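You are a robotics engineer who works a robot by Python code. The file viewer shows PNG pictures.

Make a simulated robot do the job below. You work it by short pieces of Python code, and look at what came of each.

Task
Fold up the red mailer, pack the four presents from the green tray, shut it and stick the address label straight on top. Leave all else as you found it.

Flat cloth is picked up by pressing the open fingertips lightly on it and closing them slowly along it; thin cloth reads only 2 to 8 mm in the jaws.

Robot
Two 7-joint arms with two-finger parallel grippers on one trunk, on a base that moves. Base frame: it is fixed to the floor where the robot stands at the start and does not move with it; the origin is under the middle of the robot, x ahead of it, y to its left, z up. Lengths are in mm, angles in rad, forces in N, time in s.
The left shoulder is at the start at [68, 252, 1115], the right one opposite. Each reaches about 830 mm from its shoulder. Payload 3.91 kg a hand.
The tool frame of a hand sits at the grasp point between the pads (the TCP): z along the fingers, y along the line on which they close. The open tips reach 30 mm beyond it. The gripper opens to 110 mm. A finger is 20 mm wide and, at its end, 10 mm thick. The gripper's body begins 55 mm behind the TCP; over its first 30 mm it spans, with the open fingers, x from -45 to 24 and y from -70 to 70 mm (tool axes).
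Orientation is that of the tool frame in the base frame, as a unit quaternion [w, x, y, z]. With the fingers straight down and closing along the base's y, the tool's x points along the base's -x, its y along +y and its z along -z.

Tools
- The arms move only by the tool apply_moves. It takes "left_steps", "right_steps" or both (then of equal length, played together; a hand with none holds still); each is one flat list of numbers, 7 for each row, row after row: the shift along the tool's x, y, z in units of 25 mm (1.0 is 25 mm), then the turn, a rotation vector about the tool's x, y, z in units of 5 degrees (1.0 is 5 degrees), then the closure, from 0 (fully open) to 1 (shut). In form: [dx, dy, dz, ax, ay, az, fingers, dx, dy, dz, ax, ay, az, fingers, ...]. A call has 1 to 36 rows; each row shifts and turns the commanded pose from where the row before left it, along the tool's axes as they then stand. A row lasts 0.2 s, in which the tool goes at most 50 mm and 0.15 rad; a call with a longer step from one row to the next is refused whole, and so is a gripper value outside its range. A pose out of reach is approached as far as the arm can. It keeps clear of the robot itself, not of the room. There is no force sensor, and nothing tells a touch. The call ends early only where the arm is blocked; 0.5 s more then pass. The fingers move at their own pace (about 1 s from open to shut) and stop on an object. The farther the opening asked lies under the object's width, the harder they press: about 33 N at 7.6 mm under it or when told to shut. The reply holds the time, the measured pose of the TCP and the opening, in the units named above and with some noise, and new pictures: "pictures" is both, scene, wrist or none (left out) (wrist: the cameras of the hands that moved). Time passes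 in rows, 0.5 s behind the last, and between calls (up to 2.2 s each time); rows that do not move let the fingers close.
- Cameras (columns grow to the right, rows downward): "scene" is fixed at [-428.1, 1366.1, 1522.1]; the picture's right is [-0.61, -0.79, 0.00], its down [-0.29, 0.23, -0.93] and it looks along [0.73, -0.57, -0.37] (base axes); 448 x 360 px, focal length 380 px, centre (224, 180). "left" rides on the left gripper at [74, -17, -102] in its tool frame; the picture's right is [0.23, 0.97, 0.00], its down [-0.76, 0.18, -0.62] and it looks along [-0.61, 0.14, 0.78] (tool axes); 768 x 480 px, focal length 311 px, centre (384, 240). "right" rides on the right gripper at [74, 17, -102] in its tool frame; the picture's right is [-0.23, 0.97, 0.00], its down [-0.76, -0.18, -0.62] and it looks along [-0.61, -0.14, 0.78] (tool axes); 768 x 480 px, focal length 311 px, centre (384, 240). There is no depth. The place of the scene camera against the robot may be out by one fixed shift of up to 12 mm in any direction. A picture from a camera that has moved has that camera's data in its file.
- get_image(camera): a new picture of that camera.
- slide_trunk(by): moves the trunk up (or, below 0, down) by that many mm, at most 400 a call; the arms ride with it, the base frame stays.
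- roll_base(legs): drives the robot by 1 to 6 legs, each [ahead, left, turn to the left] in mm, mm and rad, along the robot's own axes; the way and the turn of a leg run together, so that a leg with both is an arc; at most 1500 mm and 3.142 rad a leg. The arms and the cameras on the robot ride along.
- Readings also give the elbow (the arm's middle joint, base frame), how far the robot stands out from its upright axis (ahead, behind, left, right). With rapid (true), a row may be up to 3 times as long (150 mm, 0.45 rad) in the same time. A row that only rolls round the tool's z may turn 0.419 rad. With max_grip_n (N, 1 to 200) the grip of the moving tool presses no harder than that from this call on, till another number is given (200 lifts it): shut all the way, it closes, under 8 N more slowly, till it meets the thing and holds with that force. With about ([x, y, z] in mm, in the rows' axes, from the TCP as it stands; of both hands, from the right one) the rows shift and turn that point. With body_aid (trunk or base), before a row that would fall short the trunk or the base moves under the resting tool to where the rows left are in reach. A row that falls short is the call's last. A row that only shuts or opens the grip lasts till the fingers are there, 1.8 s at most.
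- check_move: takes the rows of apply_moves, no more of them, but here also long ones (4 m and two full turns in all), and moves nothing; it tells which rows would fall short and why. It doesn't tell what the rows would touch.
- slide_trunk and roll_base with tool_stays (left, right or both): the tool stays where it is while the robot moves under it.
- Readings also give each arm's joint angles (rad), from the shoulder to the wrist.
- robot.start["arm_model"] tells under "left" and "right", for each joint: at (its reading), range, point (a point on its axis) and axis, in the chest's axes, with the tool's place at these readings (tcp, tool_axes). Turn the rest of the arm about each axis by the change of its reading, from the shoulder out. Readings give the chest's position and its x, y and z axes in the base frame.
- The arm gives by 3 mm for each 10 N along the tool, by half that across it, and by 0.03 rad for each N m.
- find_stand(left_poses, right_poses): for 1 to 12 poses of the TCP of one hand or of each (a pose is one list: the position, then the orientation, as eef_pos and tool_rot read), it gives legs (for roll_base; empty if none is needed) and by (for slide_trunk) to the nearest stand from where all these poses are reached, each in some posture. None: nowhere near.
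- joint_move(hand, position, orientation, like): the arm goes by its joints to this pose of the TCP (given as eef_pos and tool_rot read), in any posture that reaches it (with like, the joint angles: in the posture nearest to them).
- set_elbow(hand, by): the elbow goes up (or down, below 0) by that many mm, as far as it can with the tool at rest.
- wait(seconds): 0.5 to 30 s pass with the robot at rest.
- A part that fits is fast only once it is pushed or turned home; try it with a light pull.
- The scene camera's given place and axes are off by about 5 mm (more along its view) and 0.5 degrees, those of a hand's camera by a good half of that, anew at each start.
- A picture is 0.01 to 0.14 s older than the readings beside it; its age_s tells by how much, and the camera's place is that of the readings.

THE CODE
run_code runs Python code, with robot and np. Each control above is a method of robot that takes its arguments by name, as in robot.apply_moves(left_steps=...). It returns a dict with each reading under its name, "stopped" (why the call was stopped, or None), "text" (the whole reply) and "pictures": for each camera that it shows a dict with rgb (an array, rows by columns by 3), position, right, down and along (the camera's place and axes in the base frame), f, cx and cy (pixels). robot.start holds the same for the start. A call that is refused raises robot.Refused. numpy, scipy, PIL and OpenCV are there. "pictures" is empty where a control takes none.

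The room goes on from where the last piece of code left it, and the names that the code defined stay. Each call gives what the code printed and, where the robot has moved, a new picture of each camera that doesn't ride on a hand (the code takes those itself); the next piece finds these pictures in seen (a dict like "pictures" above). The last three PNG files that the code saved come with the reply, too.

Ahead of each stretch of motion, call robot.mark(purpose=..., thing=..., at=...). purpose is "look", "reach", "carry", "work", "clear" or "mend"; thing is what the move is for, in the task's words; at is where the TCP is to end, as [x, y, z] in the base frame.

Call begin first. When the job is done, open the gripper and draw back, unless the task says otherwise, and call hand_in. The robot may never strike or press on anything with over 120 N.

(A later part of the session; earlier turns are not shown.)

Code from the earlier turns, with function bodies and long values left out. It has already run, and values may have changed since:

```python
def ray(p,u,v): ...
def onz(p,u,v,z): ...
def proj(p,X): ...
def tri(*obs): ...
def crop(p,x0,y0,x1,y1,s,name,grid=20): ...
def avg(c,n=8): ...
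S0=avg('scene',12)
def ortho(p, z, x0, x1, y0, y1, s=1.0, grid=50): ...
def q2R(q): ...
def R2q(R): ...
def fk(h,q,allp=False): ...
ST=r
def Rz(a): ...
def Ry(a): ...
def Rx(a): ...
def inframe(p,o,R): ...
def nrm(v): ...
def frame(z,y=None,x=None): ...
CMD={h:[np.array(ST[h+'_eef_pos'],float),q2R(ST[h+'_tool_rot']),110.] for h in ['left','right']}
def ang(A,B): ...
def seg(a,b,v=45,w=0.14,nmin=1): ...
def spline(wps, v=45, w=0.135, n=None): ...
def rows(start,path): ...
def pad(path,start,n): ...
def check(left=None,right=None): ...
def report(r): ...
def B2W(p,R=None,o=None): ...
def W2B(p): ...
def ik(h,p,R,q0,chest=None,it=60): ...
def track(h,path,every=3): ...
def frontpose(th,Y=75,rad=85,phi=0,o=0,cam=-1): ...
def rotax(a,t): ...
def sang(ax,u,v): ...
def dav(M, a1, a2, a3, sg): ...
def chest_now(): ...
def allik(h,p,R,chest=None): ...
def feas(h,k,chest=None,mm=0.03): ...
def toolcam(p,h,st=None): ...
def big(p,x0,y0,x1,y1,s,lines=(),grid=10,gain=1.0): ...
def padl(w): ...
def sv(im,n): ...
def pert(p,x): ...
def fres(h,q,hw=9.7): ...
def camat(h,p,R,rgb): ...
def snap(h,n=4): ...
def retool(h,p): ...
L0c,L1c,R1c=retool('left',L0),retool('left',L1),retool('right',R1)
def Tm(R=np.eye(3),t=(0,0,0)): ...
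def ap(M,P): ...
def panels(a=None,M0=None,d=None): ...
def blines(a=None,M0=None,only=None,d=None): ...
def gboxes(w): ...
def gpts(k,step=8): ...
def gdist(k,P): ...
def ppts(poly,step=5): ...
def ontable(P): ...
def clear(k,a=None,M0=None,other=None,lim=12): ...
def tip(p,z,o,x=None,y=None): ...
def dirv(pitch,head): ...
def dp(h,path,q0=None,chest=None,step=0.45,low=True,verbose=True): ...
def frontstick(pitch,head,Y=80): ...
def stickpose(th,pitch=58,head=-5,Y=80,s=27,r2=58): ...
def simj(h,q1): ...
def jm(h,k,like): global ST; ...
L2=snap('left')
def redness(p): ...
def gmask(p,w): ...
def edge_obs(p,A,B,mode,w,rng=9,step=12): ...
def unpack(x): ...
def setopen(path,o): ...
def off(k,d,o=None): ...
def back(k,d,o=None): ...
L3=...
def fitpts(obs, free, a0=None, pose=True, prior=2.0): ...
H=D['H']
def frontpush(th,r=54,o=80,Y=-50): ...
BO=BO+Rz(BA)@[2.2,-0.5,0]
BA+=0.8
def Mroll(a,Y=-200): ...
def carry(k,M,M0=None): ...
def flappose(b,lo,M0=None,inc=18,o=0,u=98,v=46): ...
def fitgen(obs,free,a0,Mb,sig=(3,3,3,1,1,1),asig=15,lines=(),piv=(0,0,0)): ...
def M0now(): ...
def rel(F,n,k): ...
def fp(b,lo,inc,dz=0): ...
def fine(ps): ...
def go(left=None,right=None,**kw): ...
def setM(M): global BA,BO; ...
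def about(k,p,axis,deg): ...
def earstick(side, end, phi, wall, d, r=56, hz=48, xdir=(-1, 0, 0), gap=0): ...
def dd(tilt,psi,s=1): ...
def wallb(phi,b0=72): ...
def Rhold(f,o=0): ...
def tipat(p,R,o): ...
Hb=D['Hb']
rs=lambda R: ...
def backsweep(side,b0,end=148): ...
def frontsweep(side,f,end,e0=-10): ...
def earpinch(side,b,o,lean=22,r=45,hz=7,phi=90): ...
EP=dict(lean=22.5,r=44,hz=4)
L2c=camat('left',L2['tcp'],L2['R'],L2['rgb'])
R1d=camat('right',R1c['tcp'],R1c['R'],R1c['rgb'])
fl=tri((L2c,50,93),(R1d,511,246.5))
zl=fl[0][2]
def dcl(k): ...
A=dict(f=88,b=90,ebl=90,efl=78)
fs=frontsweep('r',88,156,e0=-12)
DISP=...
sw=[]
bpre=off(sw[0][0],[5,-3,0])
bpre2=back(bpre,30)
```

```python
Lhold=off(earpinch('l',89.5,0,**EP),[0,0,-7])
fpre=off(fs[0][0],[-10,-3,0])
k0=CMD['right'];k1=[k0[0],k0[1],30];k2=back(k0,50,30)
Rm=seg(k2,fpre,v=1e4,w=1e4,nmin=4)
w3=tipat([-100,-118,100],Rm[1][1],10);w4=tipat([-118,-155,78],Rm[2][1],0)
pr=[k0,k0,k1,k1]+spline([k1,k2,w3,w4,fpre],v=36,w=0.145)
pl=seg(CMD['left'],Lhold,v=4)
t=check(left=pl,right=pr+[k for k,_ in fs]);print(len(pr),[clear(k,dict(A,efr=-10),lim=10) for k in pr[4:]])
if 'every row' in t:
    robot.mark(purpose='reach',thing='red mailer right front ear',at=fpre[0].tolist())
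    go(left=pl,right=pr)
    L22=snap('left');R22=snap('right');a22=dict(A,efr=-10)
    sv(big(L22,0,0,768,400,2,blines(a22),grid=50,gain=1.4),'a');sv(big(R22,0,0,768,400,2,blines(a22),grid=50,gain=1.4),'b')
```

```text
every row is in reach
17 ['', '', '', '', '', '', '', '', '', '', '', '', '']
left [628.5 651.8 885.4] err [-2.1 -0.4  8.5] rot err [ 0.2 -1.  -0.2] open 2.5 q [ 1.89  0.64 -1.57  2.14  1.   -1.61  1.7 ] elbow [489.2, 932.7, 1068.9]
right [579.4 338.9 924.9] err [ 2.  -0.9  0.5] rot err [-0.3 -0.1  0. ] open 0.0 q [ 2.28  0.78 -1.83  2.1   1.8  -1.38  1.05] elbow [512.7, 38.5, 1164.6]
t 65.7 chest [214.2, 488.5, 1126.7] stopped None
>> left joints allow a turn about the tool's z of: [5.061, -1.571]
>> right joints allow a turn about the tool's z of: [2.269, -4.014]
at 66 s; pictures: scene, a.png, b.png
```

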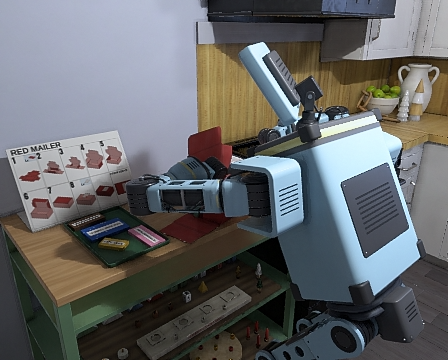

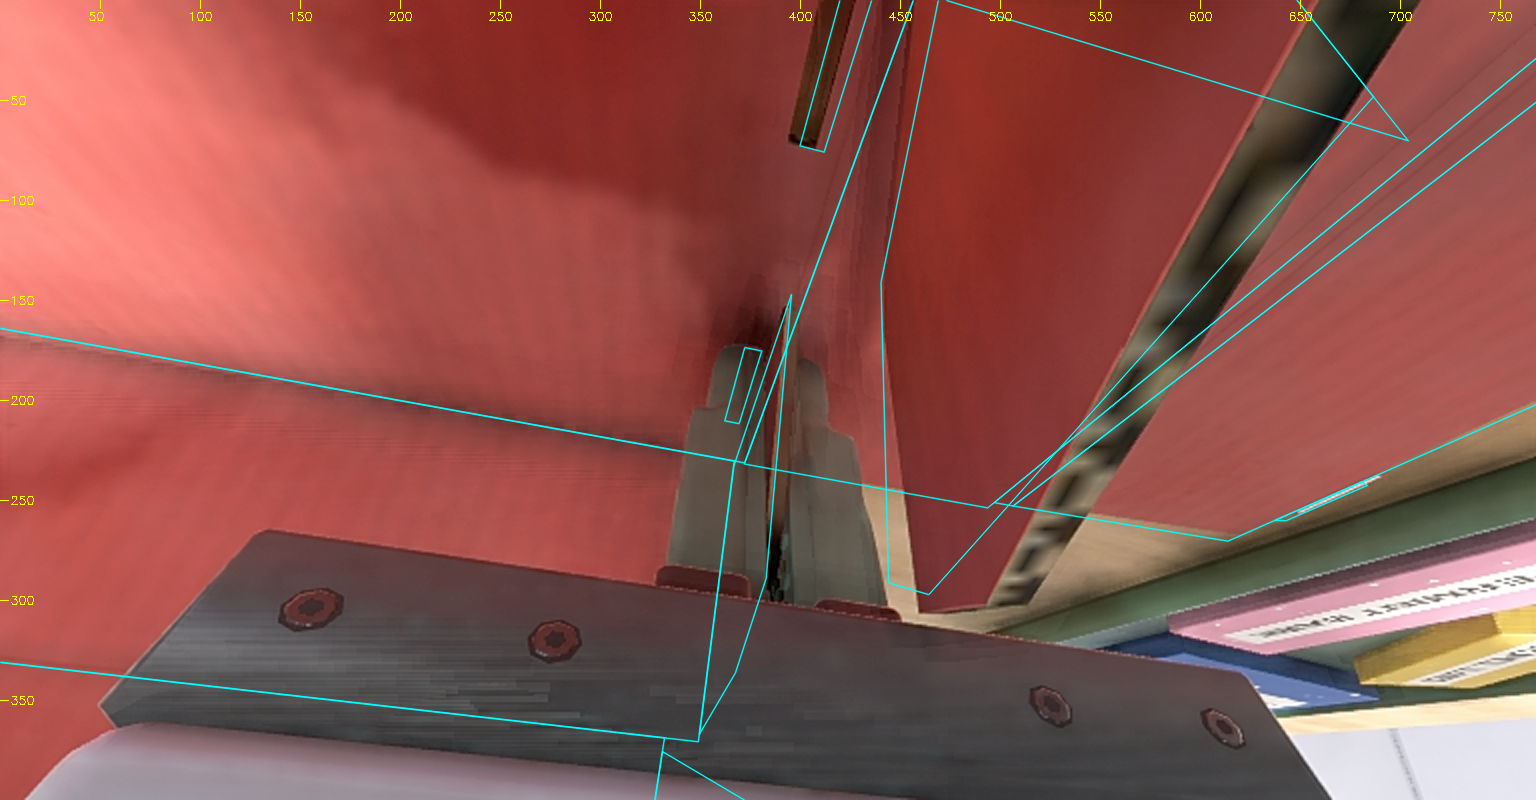

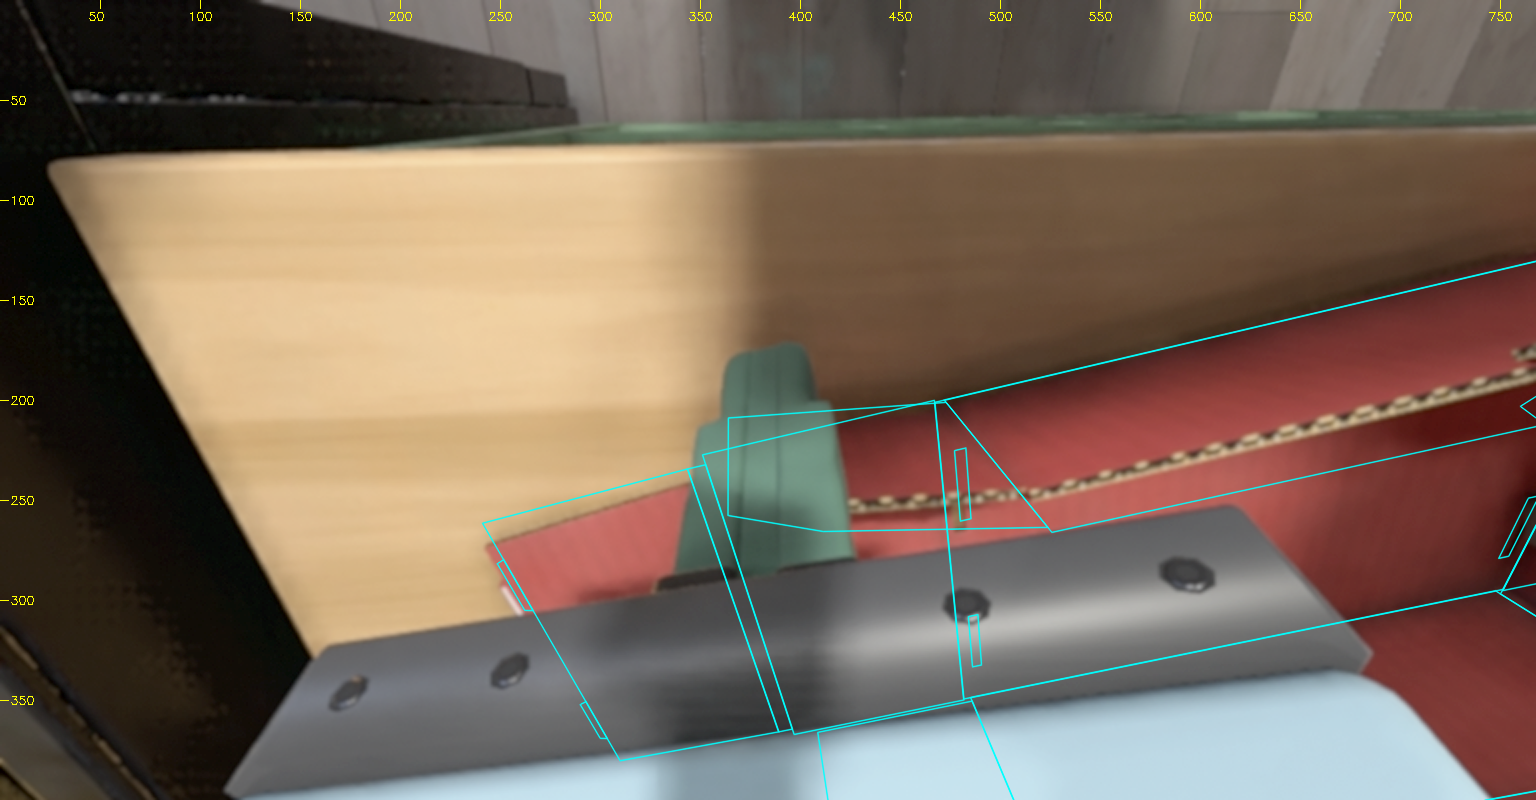

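```python
a22f,M22=fitgen([(L22,'base',(-25,111),(401,71)),(L22,'sl1',(77,80),(492,253)),(R22,'sr3',(-70.5,-76.2),(244,273)),(R22,'f',(-H,-115),(517,247)),(R22,'f',(-H,-11),(757,187))],['f','efl','efr'],dict(A,f=78,efr=-10),M0now(),sig=(3,3,1,1,1,2),asig=10,
  lines=[(R22,'f',(0,-115),(0,115),(700,150)),(R22,'sr3',(-73,0),(-70.5,-76.2),(335,243)),(L22,'efl',(-72,50),(-77,0),(620,30)),(L22,'efl',(-72,50),(-77,0),(520,230)),(L22,'b',(0,-115),(0,115),(200,200)),(R22,'efr',(-72,-50),(-77,0),(440,253))],piv=(60,115,0))
print(clear([L22['tcp'],L22['R'],2.5],a22f,M22,lim=14))
sv(big(L22,0,0,768,400,2,blines(a22f,M22),grid=50,gain=1.4),'a');sv(big(R22,0,0,768,400,2,blines(a22f,M22),grid=50,gain=1.4),'b')
```

```text
pose [ 2.5 -0.6 -1.4 -0.8 -2.6  0.9] {'f': 80.8, 'efl': 75.7, 'efr': -6.2} res [-2.  -0.1  0.3 -0.8  0.3 -2.2 -1.  -0.2 -0.2  0.8  1.8  1.8 -1.5  0.6
 -4.3  0.1]
base/fing 5, f/CAM 12, efl/fing 12, efl/BODY 6, ebl/fing -0, sl1/fing 5, table/f+ 3, table/f- 3
at 66 s; pictures: a.png, b.png
```

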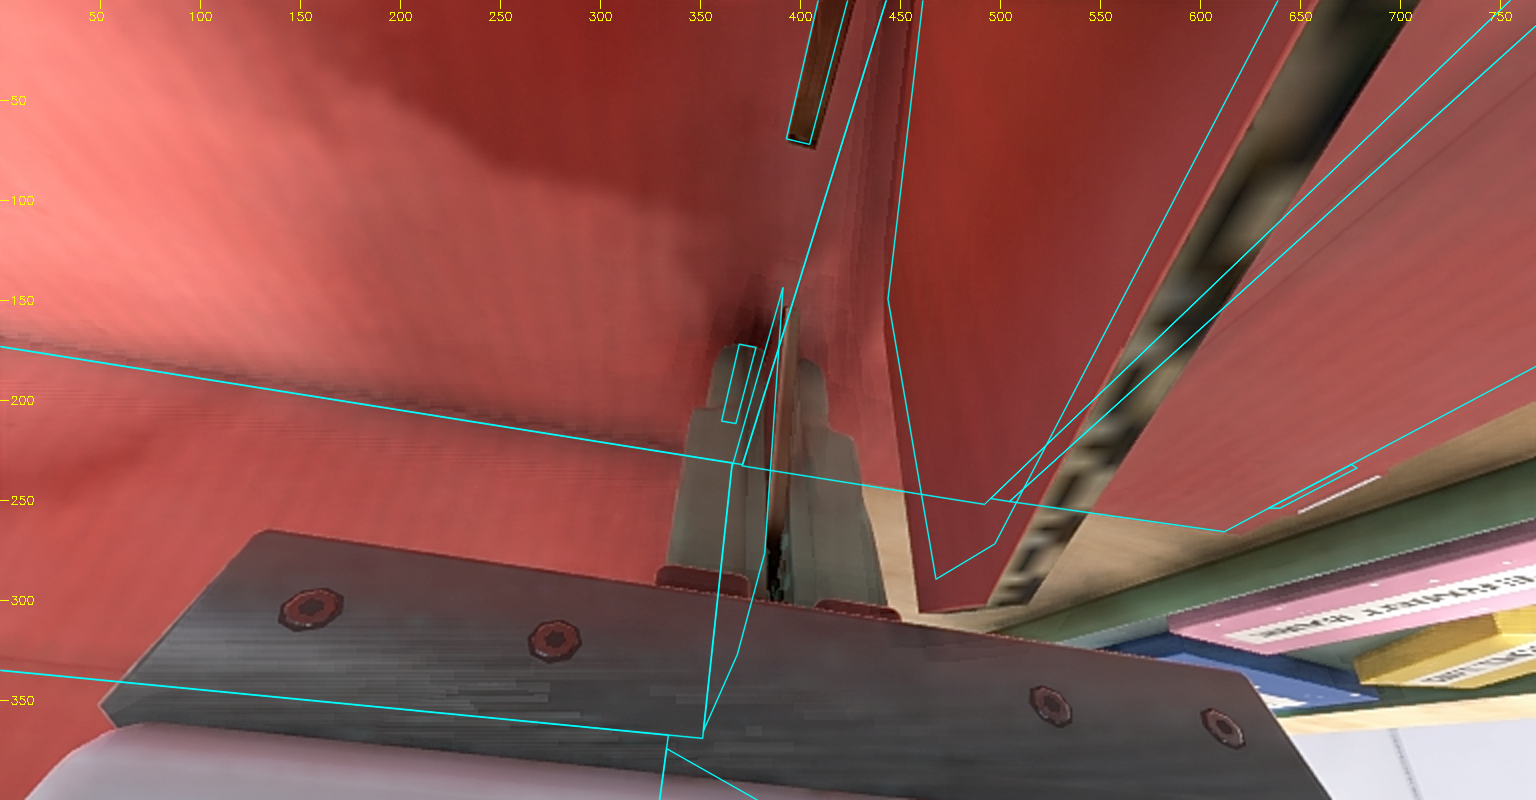

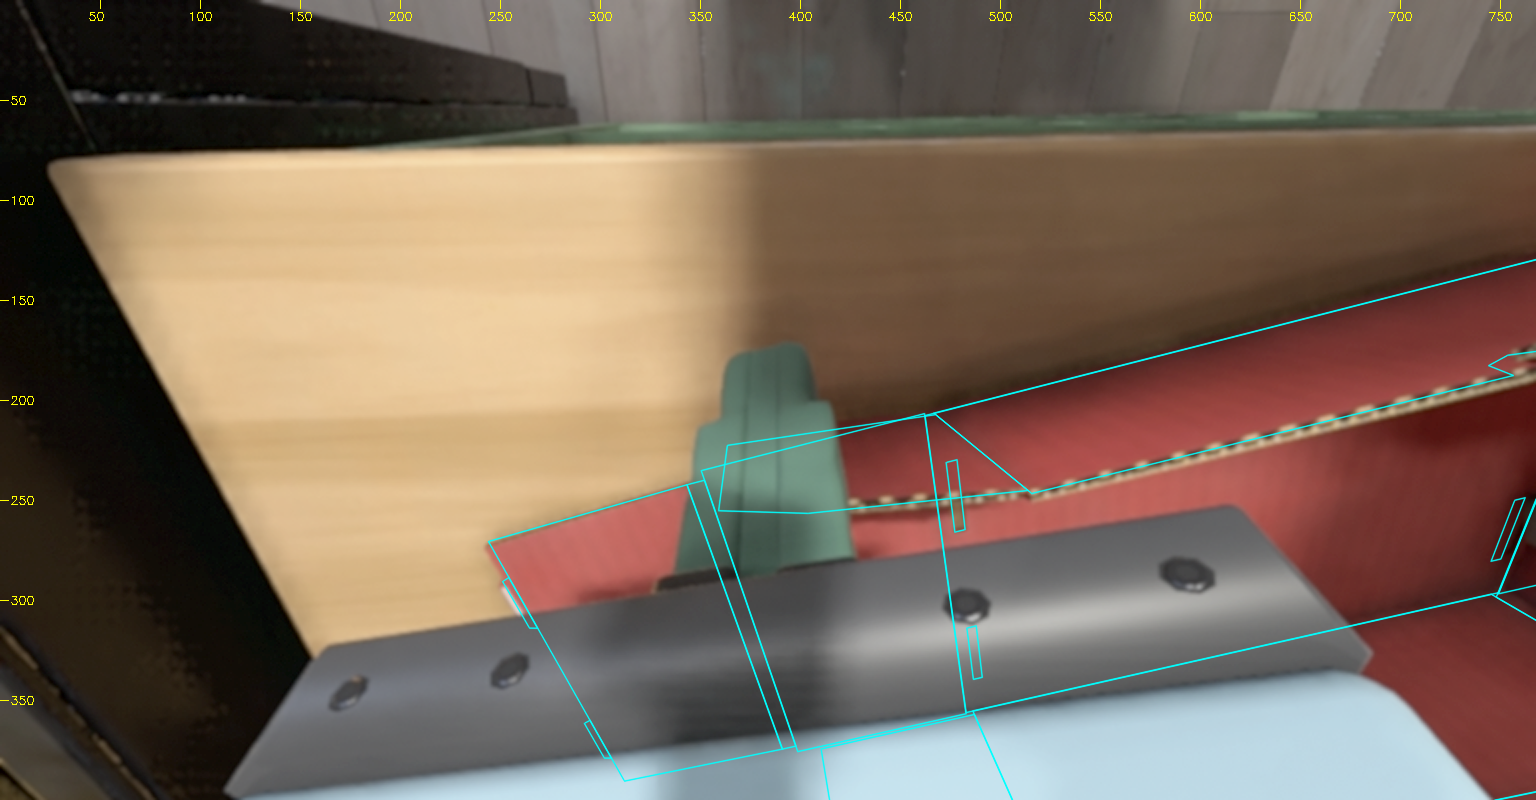

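```python
FLAT=(4,4,0.3,0.1,0.1,2)
a22f,M22=fitgen([(L22,'base',(-25,111),(401,71)),(L22,'sl1',(77,80),(492,253)),(R22,'sr3',(-70.5,-76.2),(244,273)),(R22,'f',(-H,-115),(517,247)),(R22,'f',(-H,-11),(757,187)),(L22,'efl',(-60,72),(460,306))],['f','efl','efr'],dict(A,f=78,efr=-10),M0now(),sig=FLAT,asig=10,
  lines=[(R22,'f',(0,-115),(0,115),(700,150)),(R22,'sr3',(-73,0),(-70.5,-76.2),(335,243)),(L22,'efl',(-72,50),(-77,0),(620,30)),(L22,'efl',(-72,50),(-77,0),(520,230)),(L22,'b',(0,-115),(0,115),(200,200)),(R22,'efr',(-72,-50),(-77,0),(440,253))],piv=(60,115,0))
k=[L22['tcp'],L22['R'],2.5];print(clear(k,a22f,M22,lim=14),W2B(k[0]+30*k[1][:,2]))
o,_=panels(a22f,M22);print(((o['efl']-k[0])@k[1]).round(1))
sv(big(L22,300,0,768,400,3,blines(a22f,M22),grid=20,gain=1.4),'a')
```

```text
pose [ 1.  -2.6 -1.4  0.1 -0.2  1.3] {'f': 77.1, 'efl': 76.0, 'efr': -6.5} res [-9.4 -0.1 -0.7 -1.9 -2.2 -0.6 -9.6  1.1 -0.4  1.  -2.9 -0.6  0.5  2.8
 -1.5 -1.5 -0.7  0.1]
base/fing 4, f/CAM 5, efl/fing 12, efl/BODY 1, ebl/fing -3, sl1/fing 3, table/f+ 3, table/f- 3 [ 31.47849087 115.17540427   5.66360647]
[[100.9  -6.3  -6.5]
 [ 32.4  12.8   5.1]
 [ 22.2  12.2 -54.1]
 [ 41.5   6.3 -67.5]
 [ 88.2  -7.  -80.6]]
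at 66 s; pictures: a.png
```

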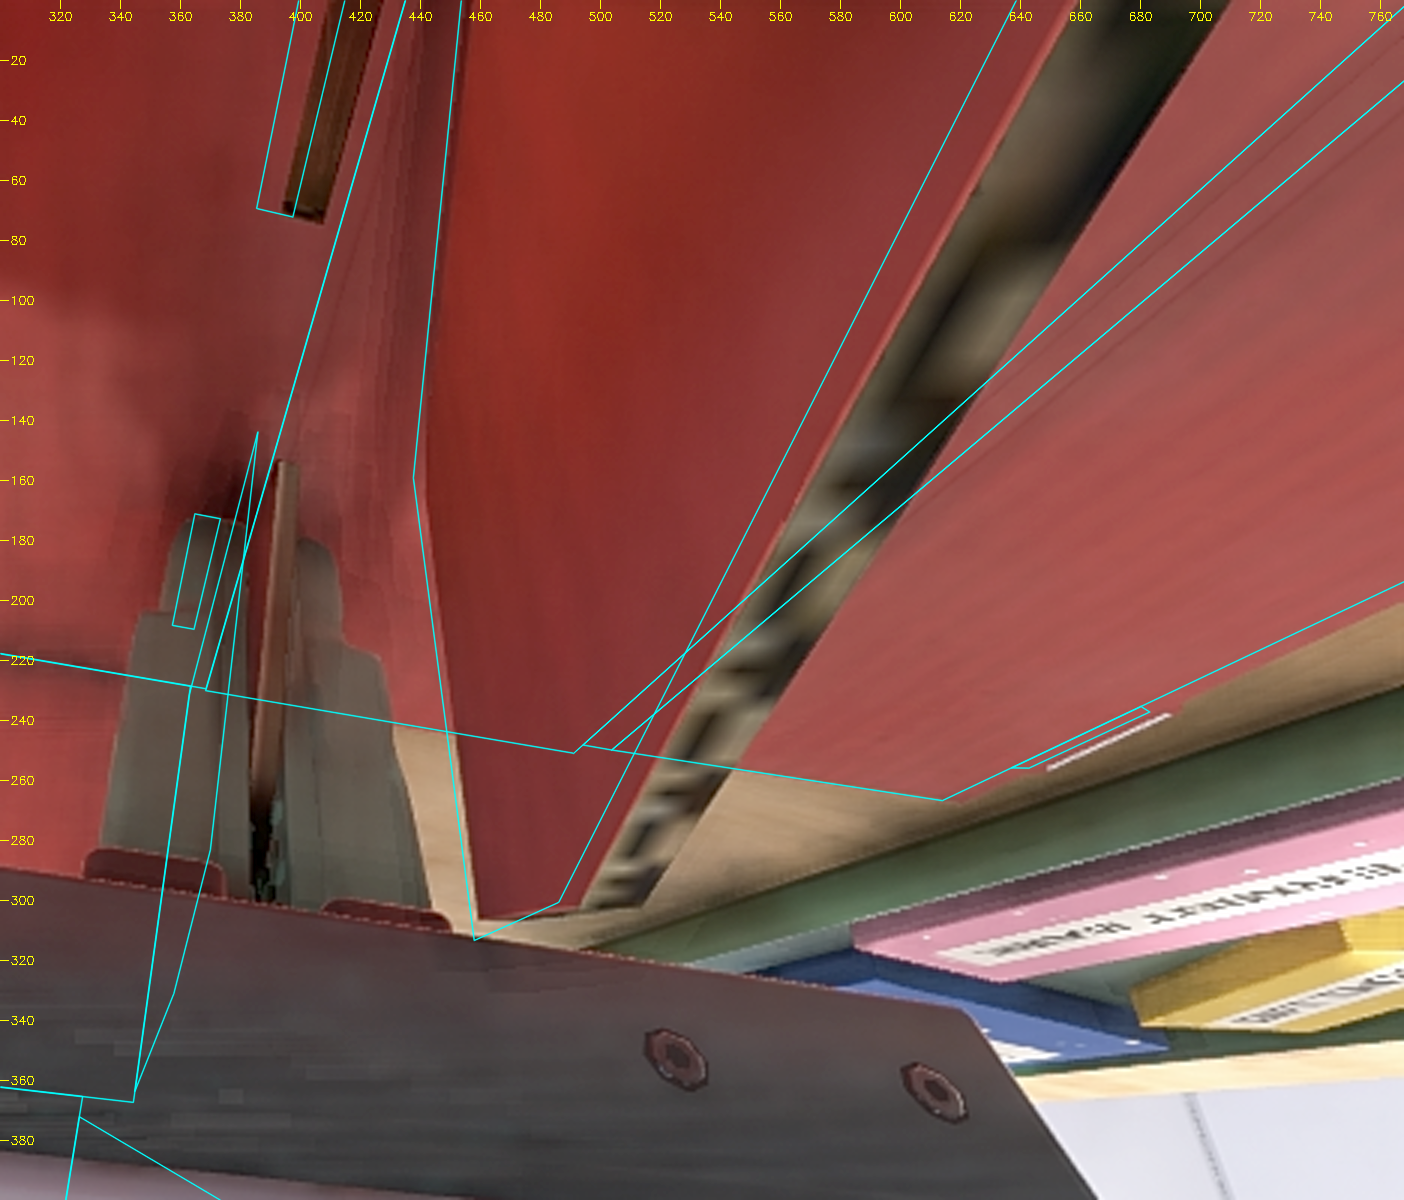

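```python
Mtmp=M0now()@Tm(t=(60,115,0))@Tm(Rz(1.3),(1,-1,0))@Tm(t=(-60,-115,0));setM(Mtmp)
k=[L22['tcp'],L22['R'],2.5];tp=k[0]+30*k[1][:,2]+10*k[1][:,0]
Yb=Rz(BA)@[0,1,0]
for dl in (0,2,3,4,5,6,7):
    k2=about(k,tp,Yb,-dl);row=[]
    for f in (77,80,83,86,89):
        o,_=panels(dict(f=f,efl=76));r=gdist(k2,ppts(o['efl'],1.5));rw=gdist(k2,ppts(o['f'],3));row.append('%d: %.1f/%.1f/cam %.0f'%(f,r['body'],min(r['g+'],r['g-']),min(rw['cam'],r['cam'])))
    print(dl,row)
```

```text
0 ['77: -1.4/11.4/cam 4', '80: 0.1/9.0/cam 5', '83: 1.4/6.7/cam 6', '86: 2.6/4.7/cam 7', '89: 3.6/3.0/cam 8']
2 ['77: -2.6/8.5/cam 1', '80: -1.3/6.1/cam 2', '83: -0.3/4.1/cam 3', '86: 0.4/2.2/cam 5', '89: 1.1/0.6/cam 6']
3 ['77: -3.6/7.0/cam -0', '80: -2.4/4.7/cam 1', '83: -1.4/2.7/cam 2', '86: -0.5/0.9/cam 4', '89: 0.2/-0.6/cam 5']
4 ['77: -4.0/5.6/cam -1', '80: -3.1/3.3/cam -0', '83: -2.3/1.4/cam 1', '86: -1.6/-0.3/cam 3', '89: -1.1/-1.6/cam 4']
5 ['77: -4.9/4.1/cam -2', '80: -3.8/1.9/cam -1', '83: -2.8/0.0/cam 0', '86: -2.2/-1.6/cam 2', '89: -1.4/-1.9/cam 3']
6 ['77: -6.0/2.7/cam -4', '80: -4.9/0.4/cam -2', '83: -4.0/-1.3/cam -1', '86: -3.3/-1.9/cam 1', '89: -2.4/-2.3/cam 3']
7 ['77: -6.5/1.4/cam -5', '80: -5.7/-1.0/cam -3', '83: -4.9/-1.7/cam -2', '86: -4.3/-2.3/cam -0', '89: -3.2/-2.6/cam 2']
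at 66 s; pictures: none, as the robot has not moved
```

```python
phs=[-8,8,26,44,56,68,82,97,113,128,142,156];ff=[77,80,84,88,89,88,86,84,83,82,82,82];hzs=[50,52,54,55,55,52,48,44,40,38,38,38]
fe=[earstick('r','f',ph,f,[0.1,-0.1,1],hz=hz,r=55) for ph,f,hz in zip(phs,ff,hzs)]
k=CMD['left'];tp=k[0]+30*k[1][:,2]+10*k[1][:,0];Lhold=about(k,tp,Yb,-3.8)
pl=[k]*3+[about(k,tp,Yb,-1.5),Lhold]
t=check(left=pl,right=fe)
if 'every row' in t:
    robot.mark(purpose='work',thing='red mailer right front ear',at=fe[-1][0].tolist())
    go(left=pl,right=fe)
    L23=snap('left');R23=snap('right');a23=dict(A,f=82,efr=156,efl=76)
    sv(big(L23,0,0,768,400,2,blines(a23),grid=50,gain=1.4),'a');sv(big(R23,0,0,768,400,2,blines(a23),grid=50,gain=1.4),'b')
```

```text
every row is in reach
left [628.2 650.3 883.4] err [-0.4 -1.3  6.7] rot err [-0.3  0.9  0.2] open 2.4 q [ 1.88  0.64 -1.58  2.15  0.96 -1.62  1.72] elbow [489.2, 933.4, 1067.4]
right [625.  449.1 922.8] err [ 0.8 -1.3 -1.2] rot err [-0.  -0.1 -0.2] open 0.0 q [ 2.24  0.42 -1.8   1.79  1.83 -1.34  1.07] elbow [567.0, 145.8, 1163.5]
t 68.6 chest [214.4, 488.2, 1128.7] stopped None
>> left joints allow a turn about the tool's z of: [5.236, -1.571]
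>> right joints allow a turn about the tool's z of: [2.443, -4.014]
at 69 s; pictures: scene, a.png, b.png
```

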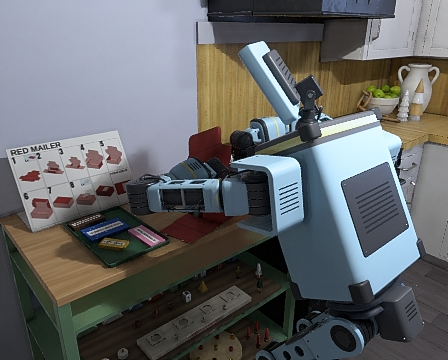

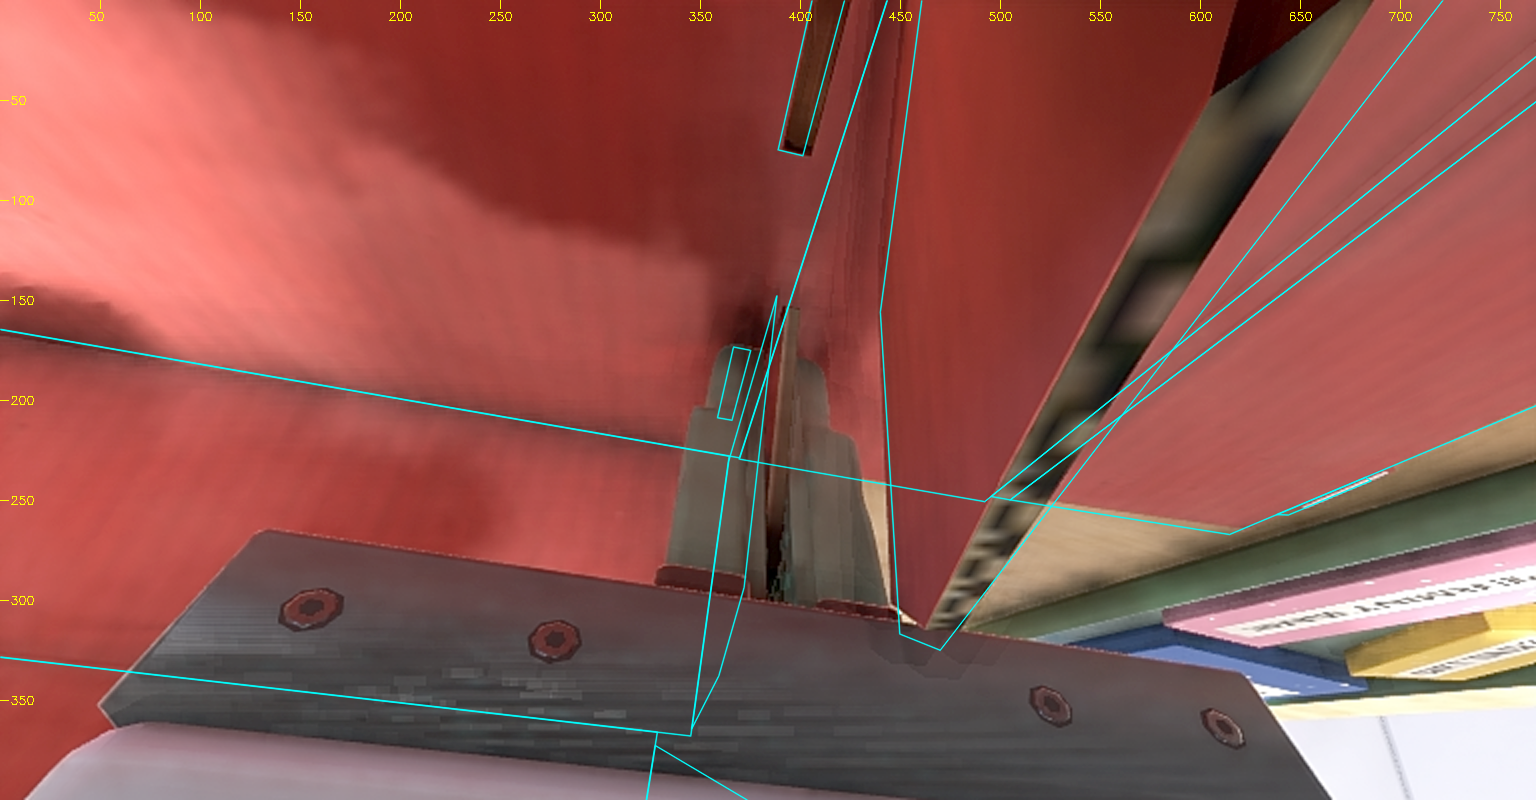

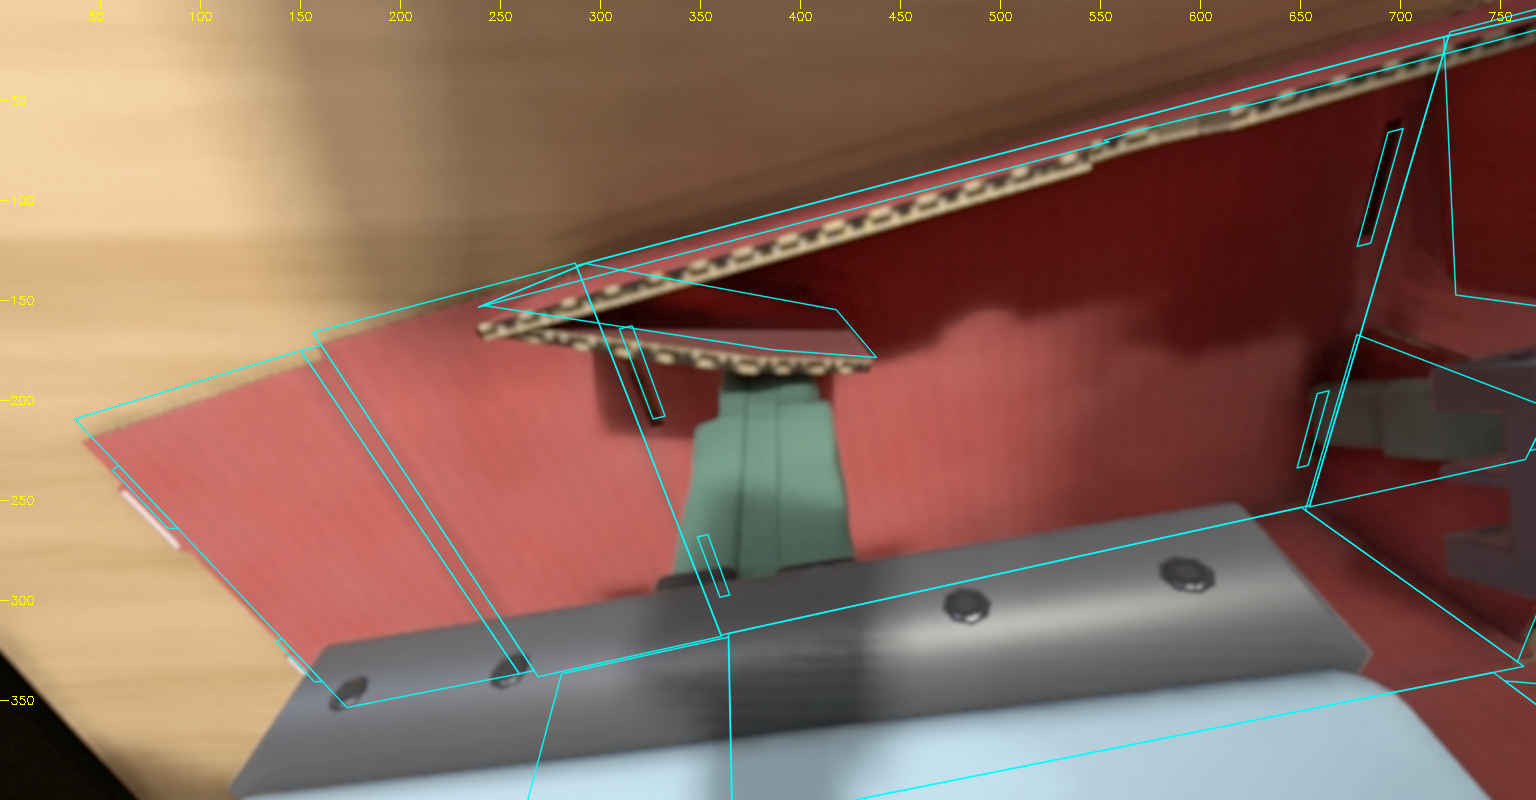

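```python
a23f,M23=fitgen([(R23,'sr3',(-70.5,-76.2),(42,221)),(R23,'sr1',(-77,-80),(160,172)),(R23,'base',(-25,-111),(328,212)),(R23,'base',(-56,111),(697,61)),(R23,'base',(-25,111),(682,121)),(R23,'f',(-H,-115),(242,169)),(R23,'f',(-H,-11),(545,84)),(R23,'efr',(-60,-72),(435,180))],['f','efr'],a23,M0now(),sig=FLAT,asig=10,piv=(60,115,0))
setM(M23);A=dict(f=85,b=90,ebl=90,efl=77)
def bsweep():
    sw=[]
    for ph in [0,12,26,40,55,70,85,100,115,130,144,157]:
        tilt=np.interp(ph,[45,110,157],[52,24,26]);psi=np.interp(ph,[0,30,80,150],[20,22,42,78])
        sw.append((earstick('r','b',ph,90,dd(tilt,psi,-1),xdir=Rz(-np.interp(ph,[0,80,157],[20,20,15]))@[-1,0,0],hz=40,r=np.interp(ph,[30,70],[54,48])),ph))
    return sw
sw=bsweep();bpre=off(sw[0][0],[6,-4,0])
k0=CMD['right'];w1=earstick('r','f',122,84,[0.1,-0.1,1],hz=42,r=60)
Rm=seg(w1,bpre,v=1e4,w=1e4,nmin=4)
w2=tipat([14,-128,52],Rm[0][1],0);w3=tipat([28,-178,58],Rm[2][1],0);w4=tipat([68,-207,60],bpre[1],0);w5=tipat([97,-199,58],bpre[1],0)
pr=spline([k0,w1,w2,w3,w4,w5,bpre],v=30)
for k in pr: print(W2B(k[0]+30*k[1][:,2]).round(),clear(k,dict(A,efr=79,ebr=-3),lim=14),dcl(k))
t=check(right=pr+[k for k,_ in sw])
```

```text
pose [-2.1  0.7 -0.   0.  -0.   1.1] {'f': 84.0, 'efr': 157.7} res [ 0.9 -3.2 -2.   1.3  1.4  0.1 -1.1  0.9 -0.7 -1.6 -1.5  0.8  2.4 -0.3
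  0.4  0.1]
[-29. -89.  47.]  disp body 159
[  -9. -107.   50.] efr/fing 8 disp body 131
[  11. -124.   52.] lid/REAR 11, efr/fing 10, dr/REAR 11 disp body 103
[  18. -139.   53.] lid/BODY 8, dr/BODY 7 disp body 85
[  20. -153.   54.] dr/BODY 7 disp body 77
[  23. -167.   56.] dr/BODY 8 disp body 73
[  30. -181.   58.]  disp body 66
[  50. -198.   59.]  disp body 47
[  76. -208.   60.]  disp body 23
[  98. -195.   57.] ebr/fing 10 disp body 6
[ 102. -173.   40.] ebr/fing 6, dr/BODY 12 disp body 9
every row is in reach
at 69 s; pictures: scene
```

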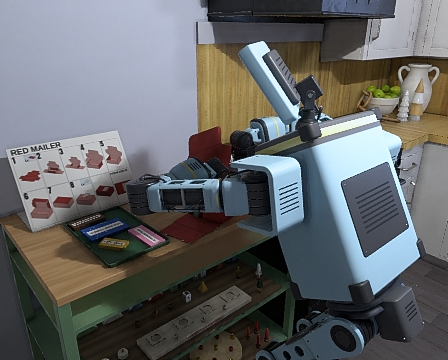

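```python
for psi0,tilt0,yaw in ((20,52,20),(30,52,30),(35,55,35),(30,50,10),(35,52,15)):
    k=earstick('r','b',-2,90,dd(tilt0,psi0,-1),xdir=Rz(-yaw)@[-1,0,0],hz=44,r=57);k2=off(k,[4,-2,0]);k3=back(k2,26)
    print(psi0,tilt0,yaw,W2B(k2[0]+30*k2[1][:,2]).round(),clear(k2,dict(A,ebr=-2),lim=16),dcl(k2),'|',clear(k3,dict(A,ebr=-2),lim=16),dcl(k3))
print(BO,BA)
```

```text
20 52 20 [ 103. -173.   44.] ebr/fing 8, dr/BODY 11 disp body 8 | ebr/fing 8 disp body 9
30 52 30 [ 106. -173.   44.] ebr/fing 7, dr/BODY 6 disp body 22 | ebr/fing 7 disp body 27
35 55 35 [ 108. -173.   44.] ebr/fing 6, dr/BODY 9 disp body 28 | ebr/fing 6 disp body 35
30 50 10 [ 104. -173.   44.] ebr/fing 5, dr/BODY 6 disp body 13 | ebr/fing 5 disp body 15
35 52 15 [ 106. -173.   44.] ebr/fing 5, dr/BODY 6 disp body 21 | ebr/fing 5 disp body 26
[645.32236935 532.94900484 851.73403324] 17.72138891233513
at 69 s; pictures: none, as the robot has not moved
```

```python
def bsweep():
    sw=[]
    for ph in [0,12,26,40,55,70,85,100,115,130,144,157]:
        tilt=np.interp(ph,[45,110,157],[55,25,26]);psi=np.interp(ph,[0,50,80,150],[35,35,45,78])
        sw.append((earstick('r','b',ph,90,dd(tilt,psi,-1),xdir=Rz(-np.interp(ph,[0,60,157],[35,30,15]))@[-1,0,0],hz=42,r=np.interp(ph,[30,70],[56,48])),ph))
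    return sw
sw=bsweep();bpre=off(sw[0][0],[6,-2,1])
Rm=seg(w1,bpre,v=1e4,w=1e4,nmin=4)
w2=tipat([12,-126,52],Rm[0][1],0);w3=tipat([24,-176,58],Rm[2][1],0);w4=tipat([62,-205,60],bpre[1],0);w5=tipat([98,-203,58],bpre[1],0)
pr=spline([k0,w1,w2,w3,w4,w5,bpre],v=30)
for k in pr: print(W2B(k[0]+30*k[1][:,2]).round(),clear(k,dict(A,efr=79,ebr=-2),lim=12),dcl(k))
for k,ph in sw: print(ph,clear(k,dict(A,efr=79,ebr=ph),lim=12,other=CMD['left']))
t=check(right=pr+[k for k,_ in sw])
if 'every row' in t and min(min(gdist(k,DISP).values()) for k in pr)>15:
    robot.mark(purpose='reach',thing='red mailer right back ear',at=bpre[0].tolist())
    go(right=pr)
    R24=snap('right');a24=dict(A,efr=79,ebr=-2)
    sv(big(R24,0,0,768,400,2,blines(a24),grid=50,gain=1.4),'b')
```

```text
[-28. -90.  47.]  disp body 158
[  -8. -107.   50.] efr/fing 7 disp body 132
[   9. -122.   52.] efr/fing 8 disp body 109
[  15. -134.   53.] lid/BODY 10, dr/BODY 10 disp body 97
[  17. -146.   54.] dr/BODY 11 disp body 93
[  18. -159.   55.]  disp body 94
[  21. -171.   57.]  disp body 95
[  30. -184.   59.]  disp body 90
[  50. -200.   60.]  disp body 72
[  76. -207.   59.]  disp body 48
[ 100. -198.   56.]  disp body 28
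[ 107. -173.   43.] ebr/fing 5, dr/BODY 9 disp body 29
0 ebr/fing 1, dr/BODY 11, other 222
12 ebr/fing 3, other 221
26 ebr/fing 2, other 215
40 ebr/fing 1, other 206
55 ebr/fing 2, other 196
70 ebr/fing 2, other 181
85 ebr/fing 2, other 155
100 efr/fing 12, ebr/fing 2, other 126
115 ebr/fing 2, other 101
130 ebr/fing 2, other 85
144 ebr/fing 2, other 70
157 lid/BODY 12, ebr/fing 1, other 60
every row is in reach
left [628.2 650.2 883.4] err [-0.4 -1.4  6.7] rot err [-0.3  0.8  0.1] open 2.4 q [ 1.88  0.64 -1.58  2.15  0.95 -1.62  1.72] elbow [489.2, 933.4, 1067.4]
right [791.1 379.  912.8] err [-1.7  1.7  0.9] rot err [-0.2 -0.2  0. ] open 0.0 q [ 1.83  0.79 -1.52  1.5   2.09 -0.67  0.71] elbow [508.6, 40.2, 1065.3]
t 71.4 chest [213.7, 490.0, 1128.9] stopped None
>> right joints allow a turn about the tool's z of: [2.793, -3.84]
at 71 s; pictures: scene, b.png
```

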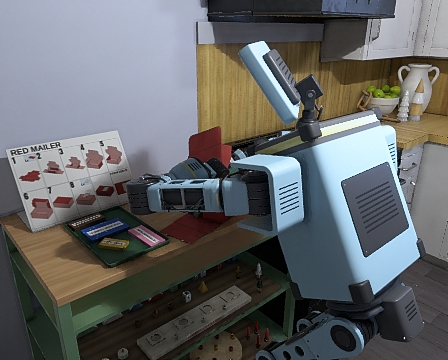

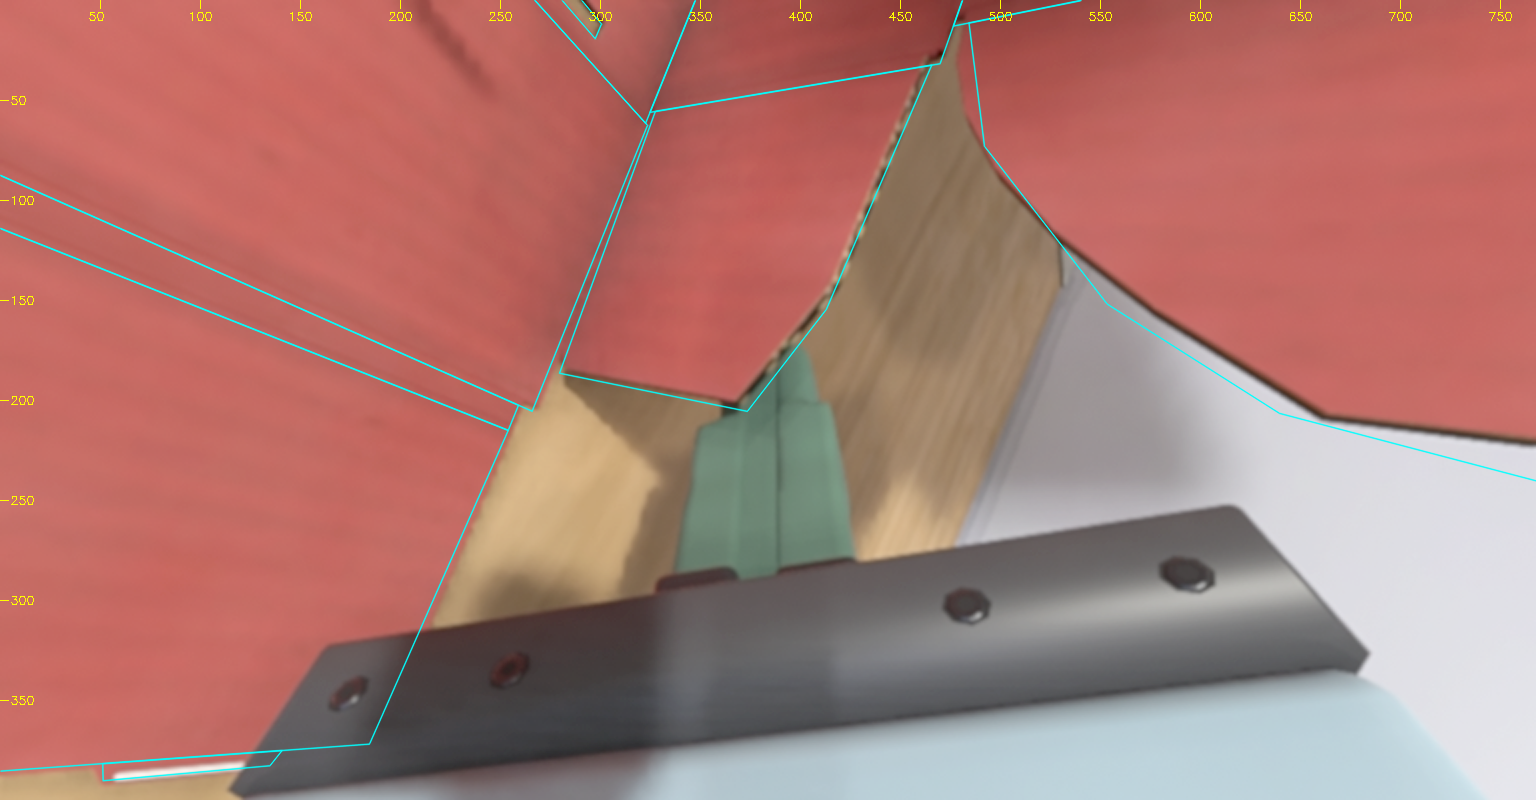

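```python
be=[k for k,_ in sw]
robot.mark(purpose='work',thing='red mailer right back ear',at=be[-1][0].tolist())
r=go(right=be[:6])
R25=snap('right');sv(big(R25,0,0,768,400,2,blines(dict(a24,ebr=70)),grid=50,gain=1.4),'a')
e=np.linalg.norm(np.array(r['right_eef_pos'])-CMD['right'][0]);er=np.degrees(ang(q2R(r['left_tool_rot']),CMD['left'][1]))
if e<4.5 and er<1.8:
    go(right=be[6:])
    R26=snap('right');sv(big(R26,0,0,768,400,2,blines(dict(a24,ebr=157)),grid=50,gain=1.4),'b')
```

```text
left [628.3 649.8 883.4] err [-0.3 -1.8  6.7] rot err [-0.3  0.8  0. ] open 2.4 q [ 1.88  0.64 -1.58  2.15  0.95 -1.62  1.72] elbow [487.2, 932.9, 1068.0]
right [716.1 387.7 915.9] err [0.8 0.6 0.4] rot err [-0.   0.1  0.1] open 0.0 q [ 2.06  0.87 -1.77  1.89  1.59 -0.62  1.28] elbow [496.5, 17.0, 1114.9]
t 73.2 chest [213.7, 489.9, 1128.9] stopped None
>> right joints allow a turn about the tool's z of: [1.745, -4.189]
left [628.2 649.9 883.4] err [-0.4 -1.7  6.7] rot err [-0.4  0.8  0.1] open 2.4 q [ 1.89  0.64 -1.58  2.16  0.96 -1.62  1.72] elbow [487.1, 931.4, 1067.5]
right [698.5 467.  922.7] err [-1.1 -0.3  2. ] rot err [ 0.  -0.  -0.2] open 0.0 q [ 2.3   0.44 -1.92  1.88  1.28 -1.03  1.61] elbow [560.5, 137.0, 1174.6]
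t 75.2 chest [215.6, 489.6, 1126.2] stopped None
>> right joints allow a turn about the tool's z of: [2.269, -4.712]
at 75 s; pictures: scene, a.png, b.png
```

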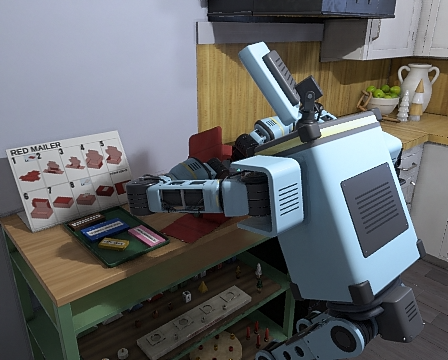

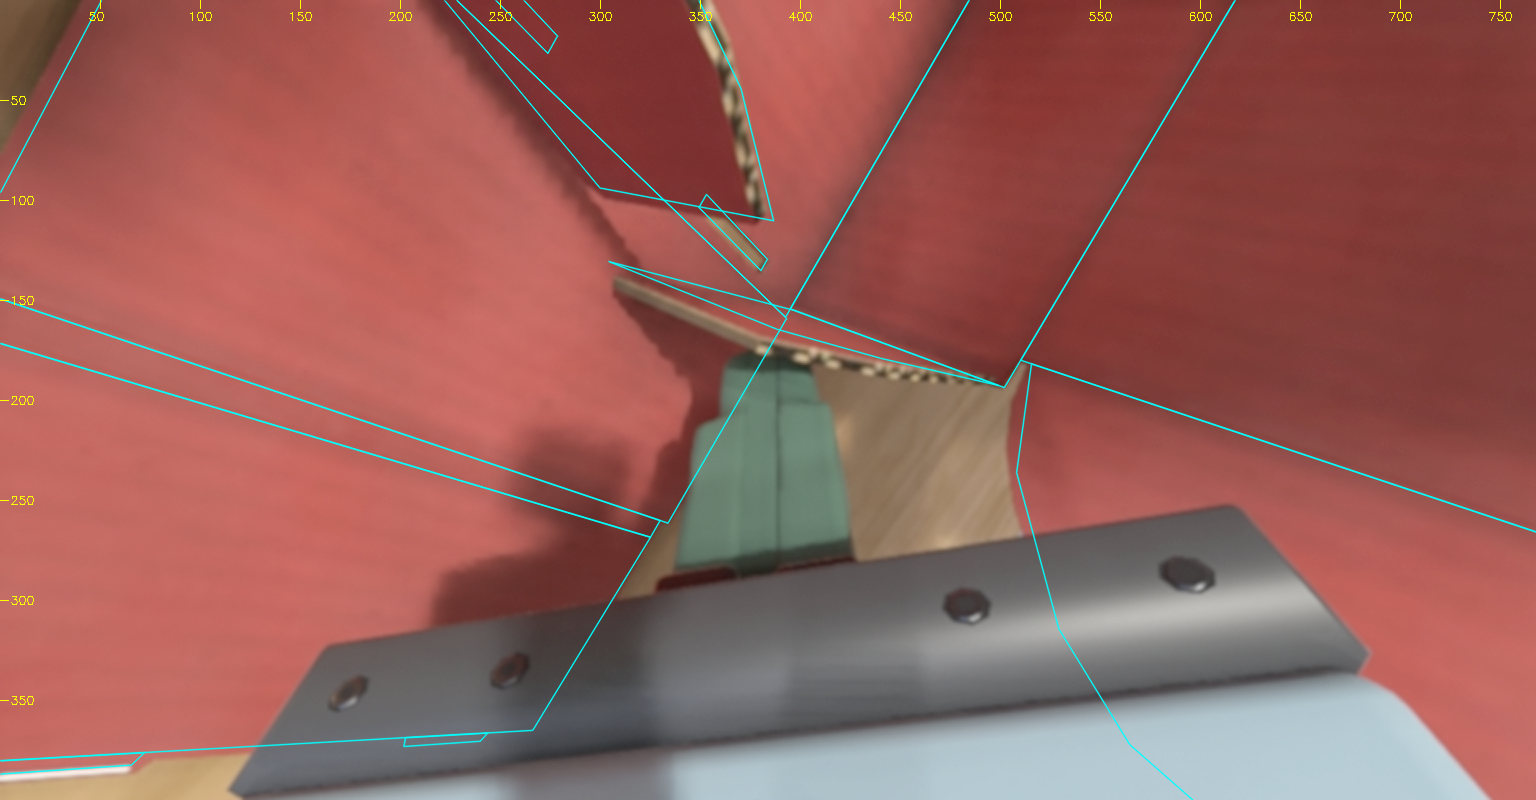

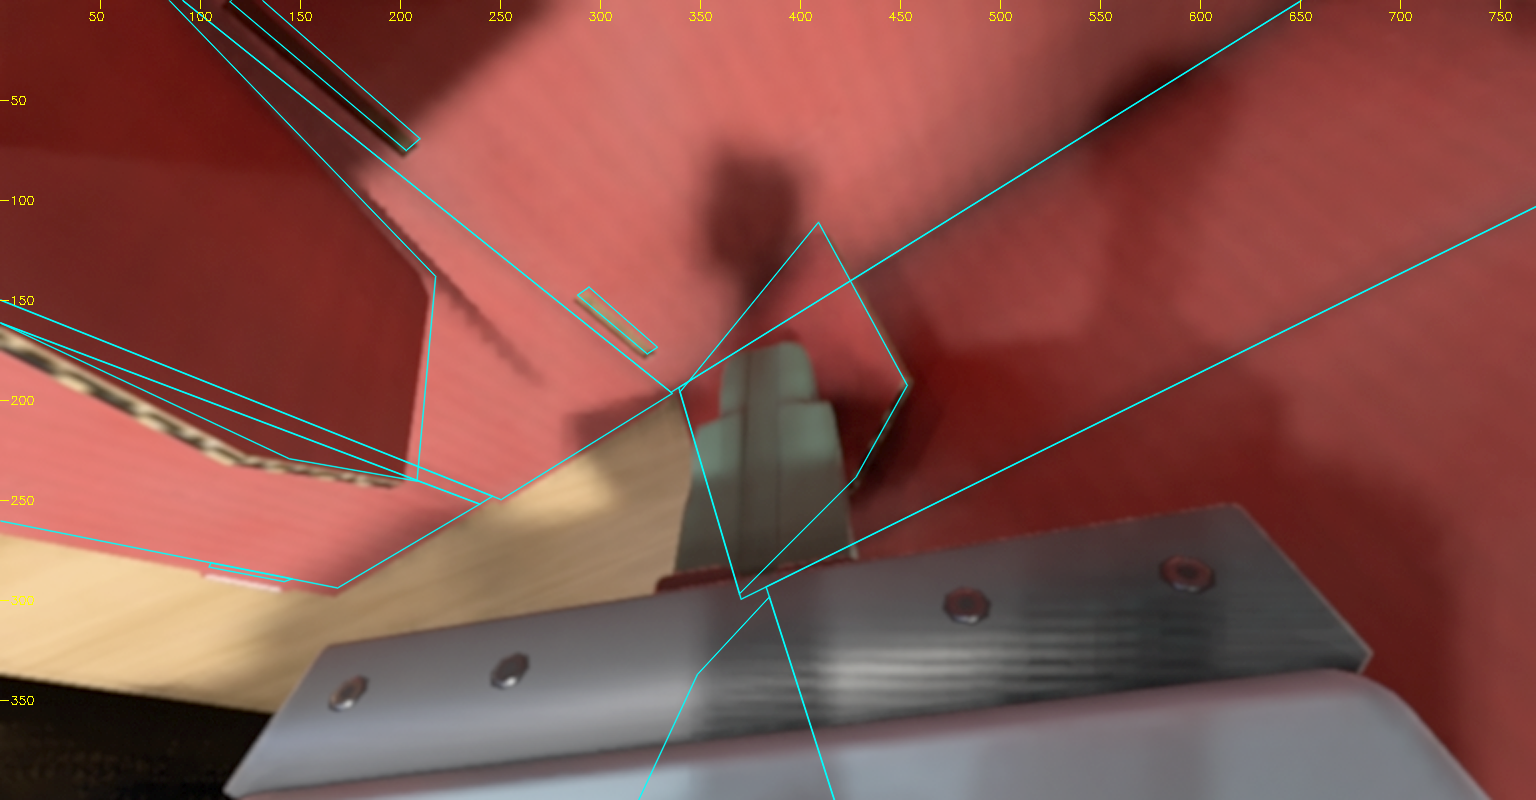

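```python
sv(big(R24,400,0,768,260,3.5,blines(a24),grid=20,gain=1.4),'a')
a26f,M26=fitgen([(R26,'base',(56,-111),(325,177)),(R26,'base',(25,-111),(291,150)),(R26,'base',(-25,-111),(205,74)),(R26,'sr3',(70.5,-76.2),(168,298)),(R26,'efr',(-60,-72),(203,243)),(R25,'b',(Hb,-115),(503,193)),(R25,'lid',(0,-107),(511,180)),(R24,'b',(Hb,-115),(469,29)),(R25,'base',(56,-111),(382,134))],['b','efr','f'],dict(a24,f=84),M0now(),sig=FLAT,asig=5,piv=(60,115,0))
S26=avg('scene',6)
# scene camera offset from the blank at the start
sv(big(S26,170,110,260,200,10,blines(dict(a24,b=a26f['b'])),grid=10),'b')
sv(big(S0,130,150,290,260,8,blines({},Tm(Rz(19.0),[642.9,537.1,851.7])),grid=10),'c')
```

```text
pose [-0.  -0.9  0.1 -0.2  0.   0. ] {'b': 91.6, 'efr': 79.0, 'f': 83.3} res [ 0.4  0.1 -0.2 -2.3  0.3  1.1  0.5 -2.1 -0.4 -1.3 -0.9  0.9 -0.9  0.3
  1.  -0.3  0.4  0.2]
at 75 s; pictures: a.png, b.png, c.png
```

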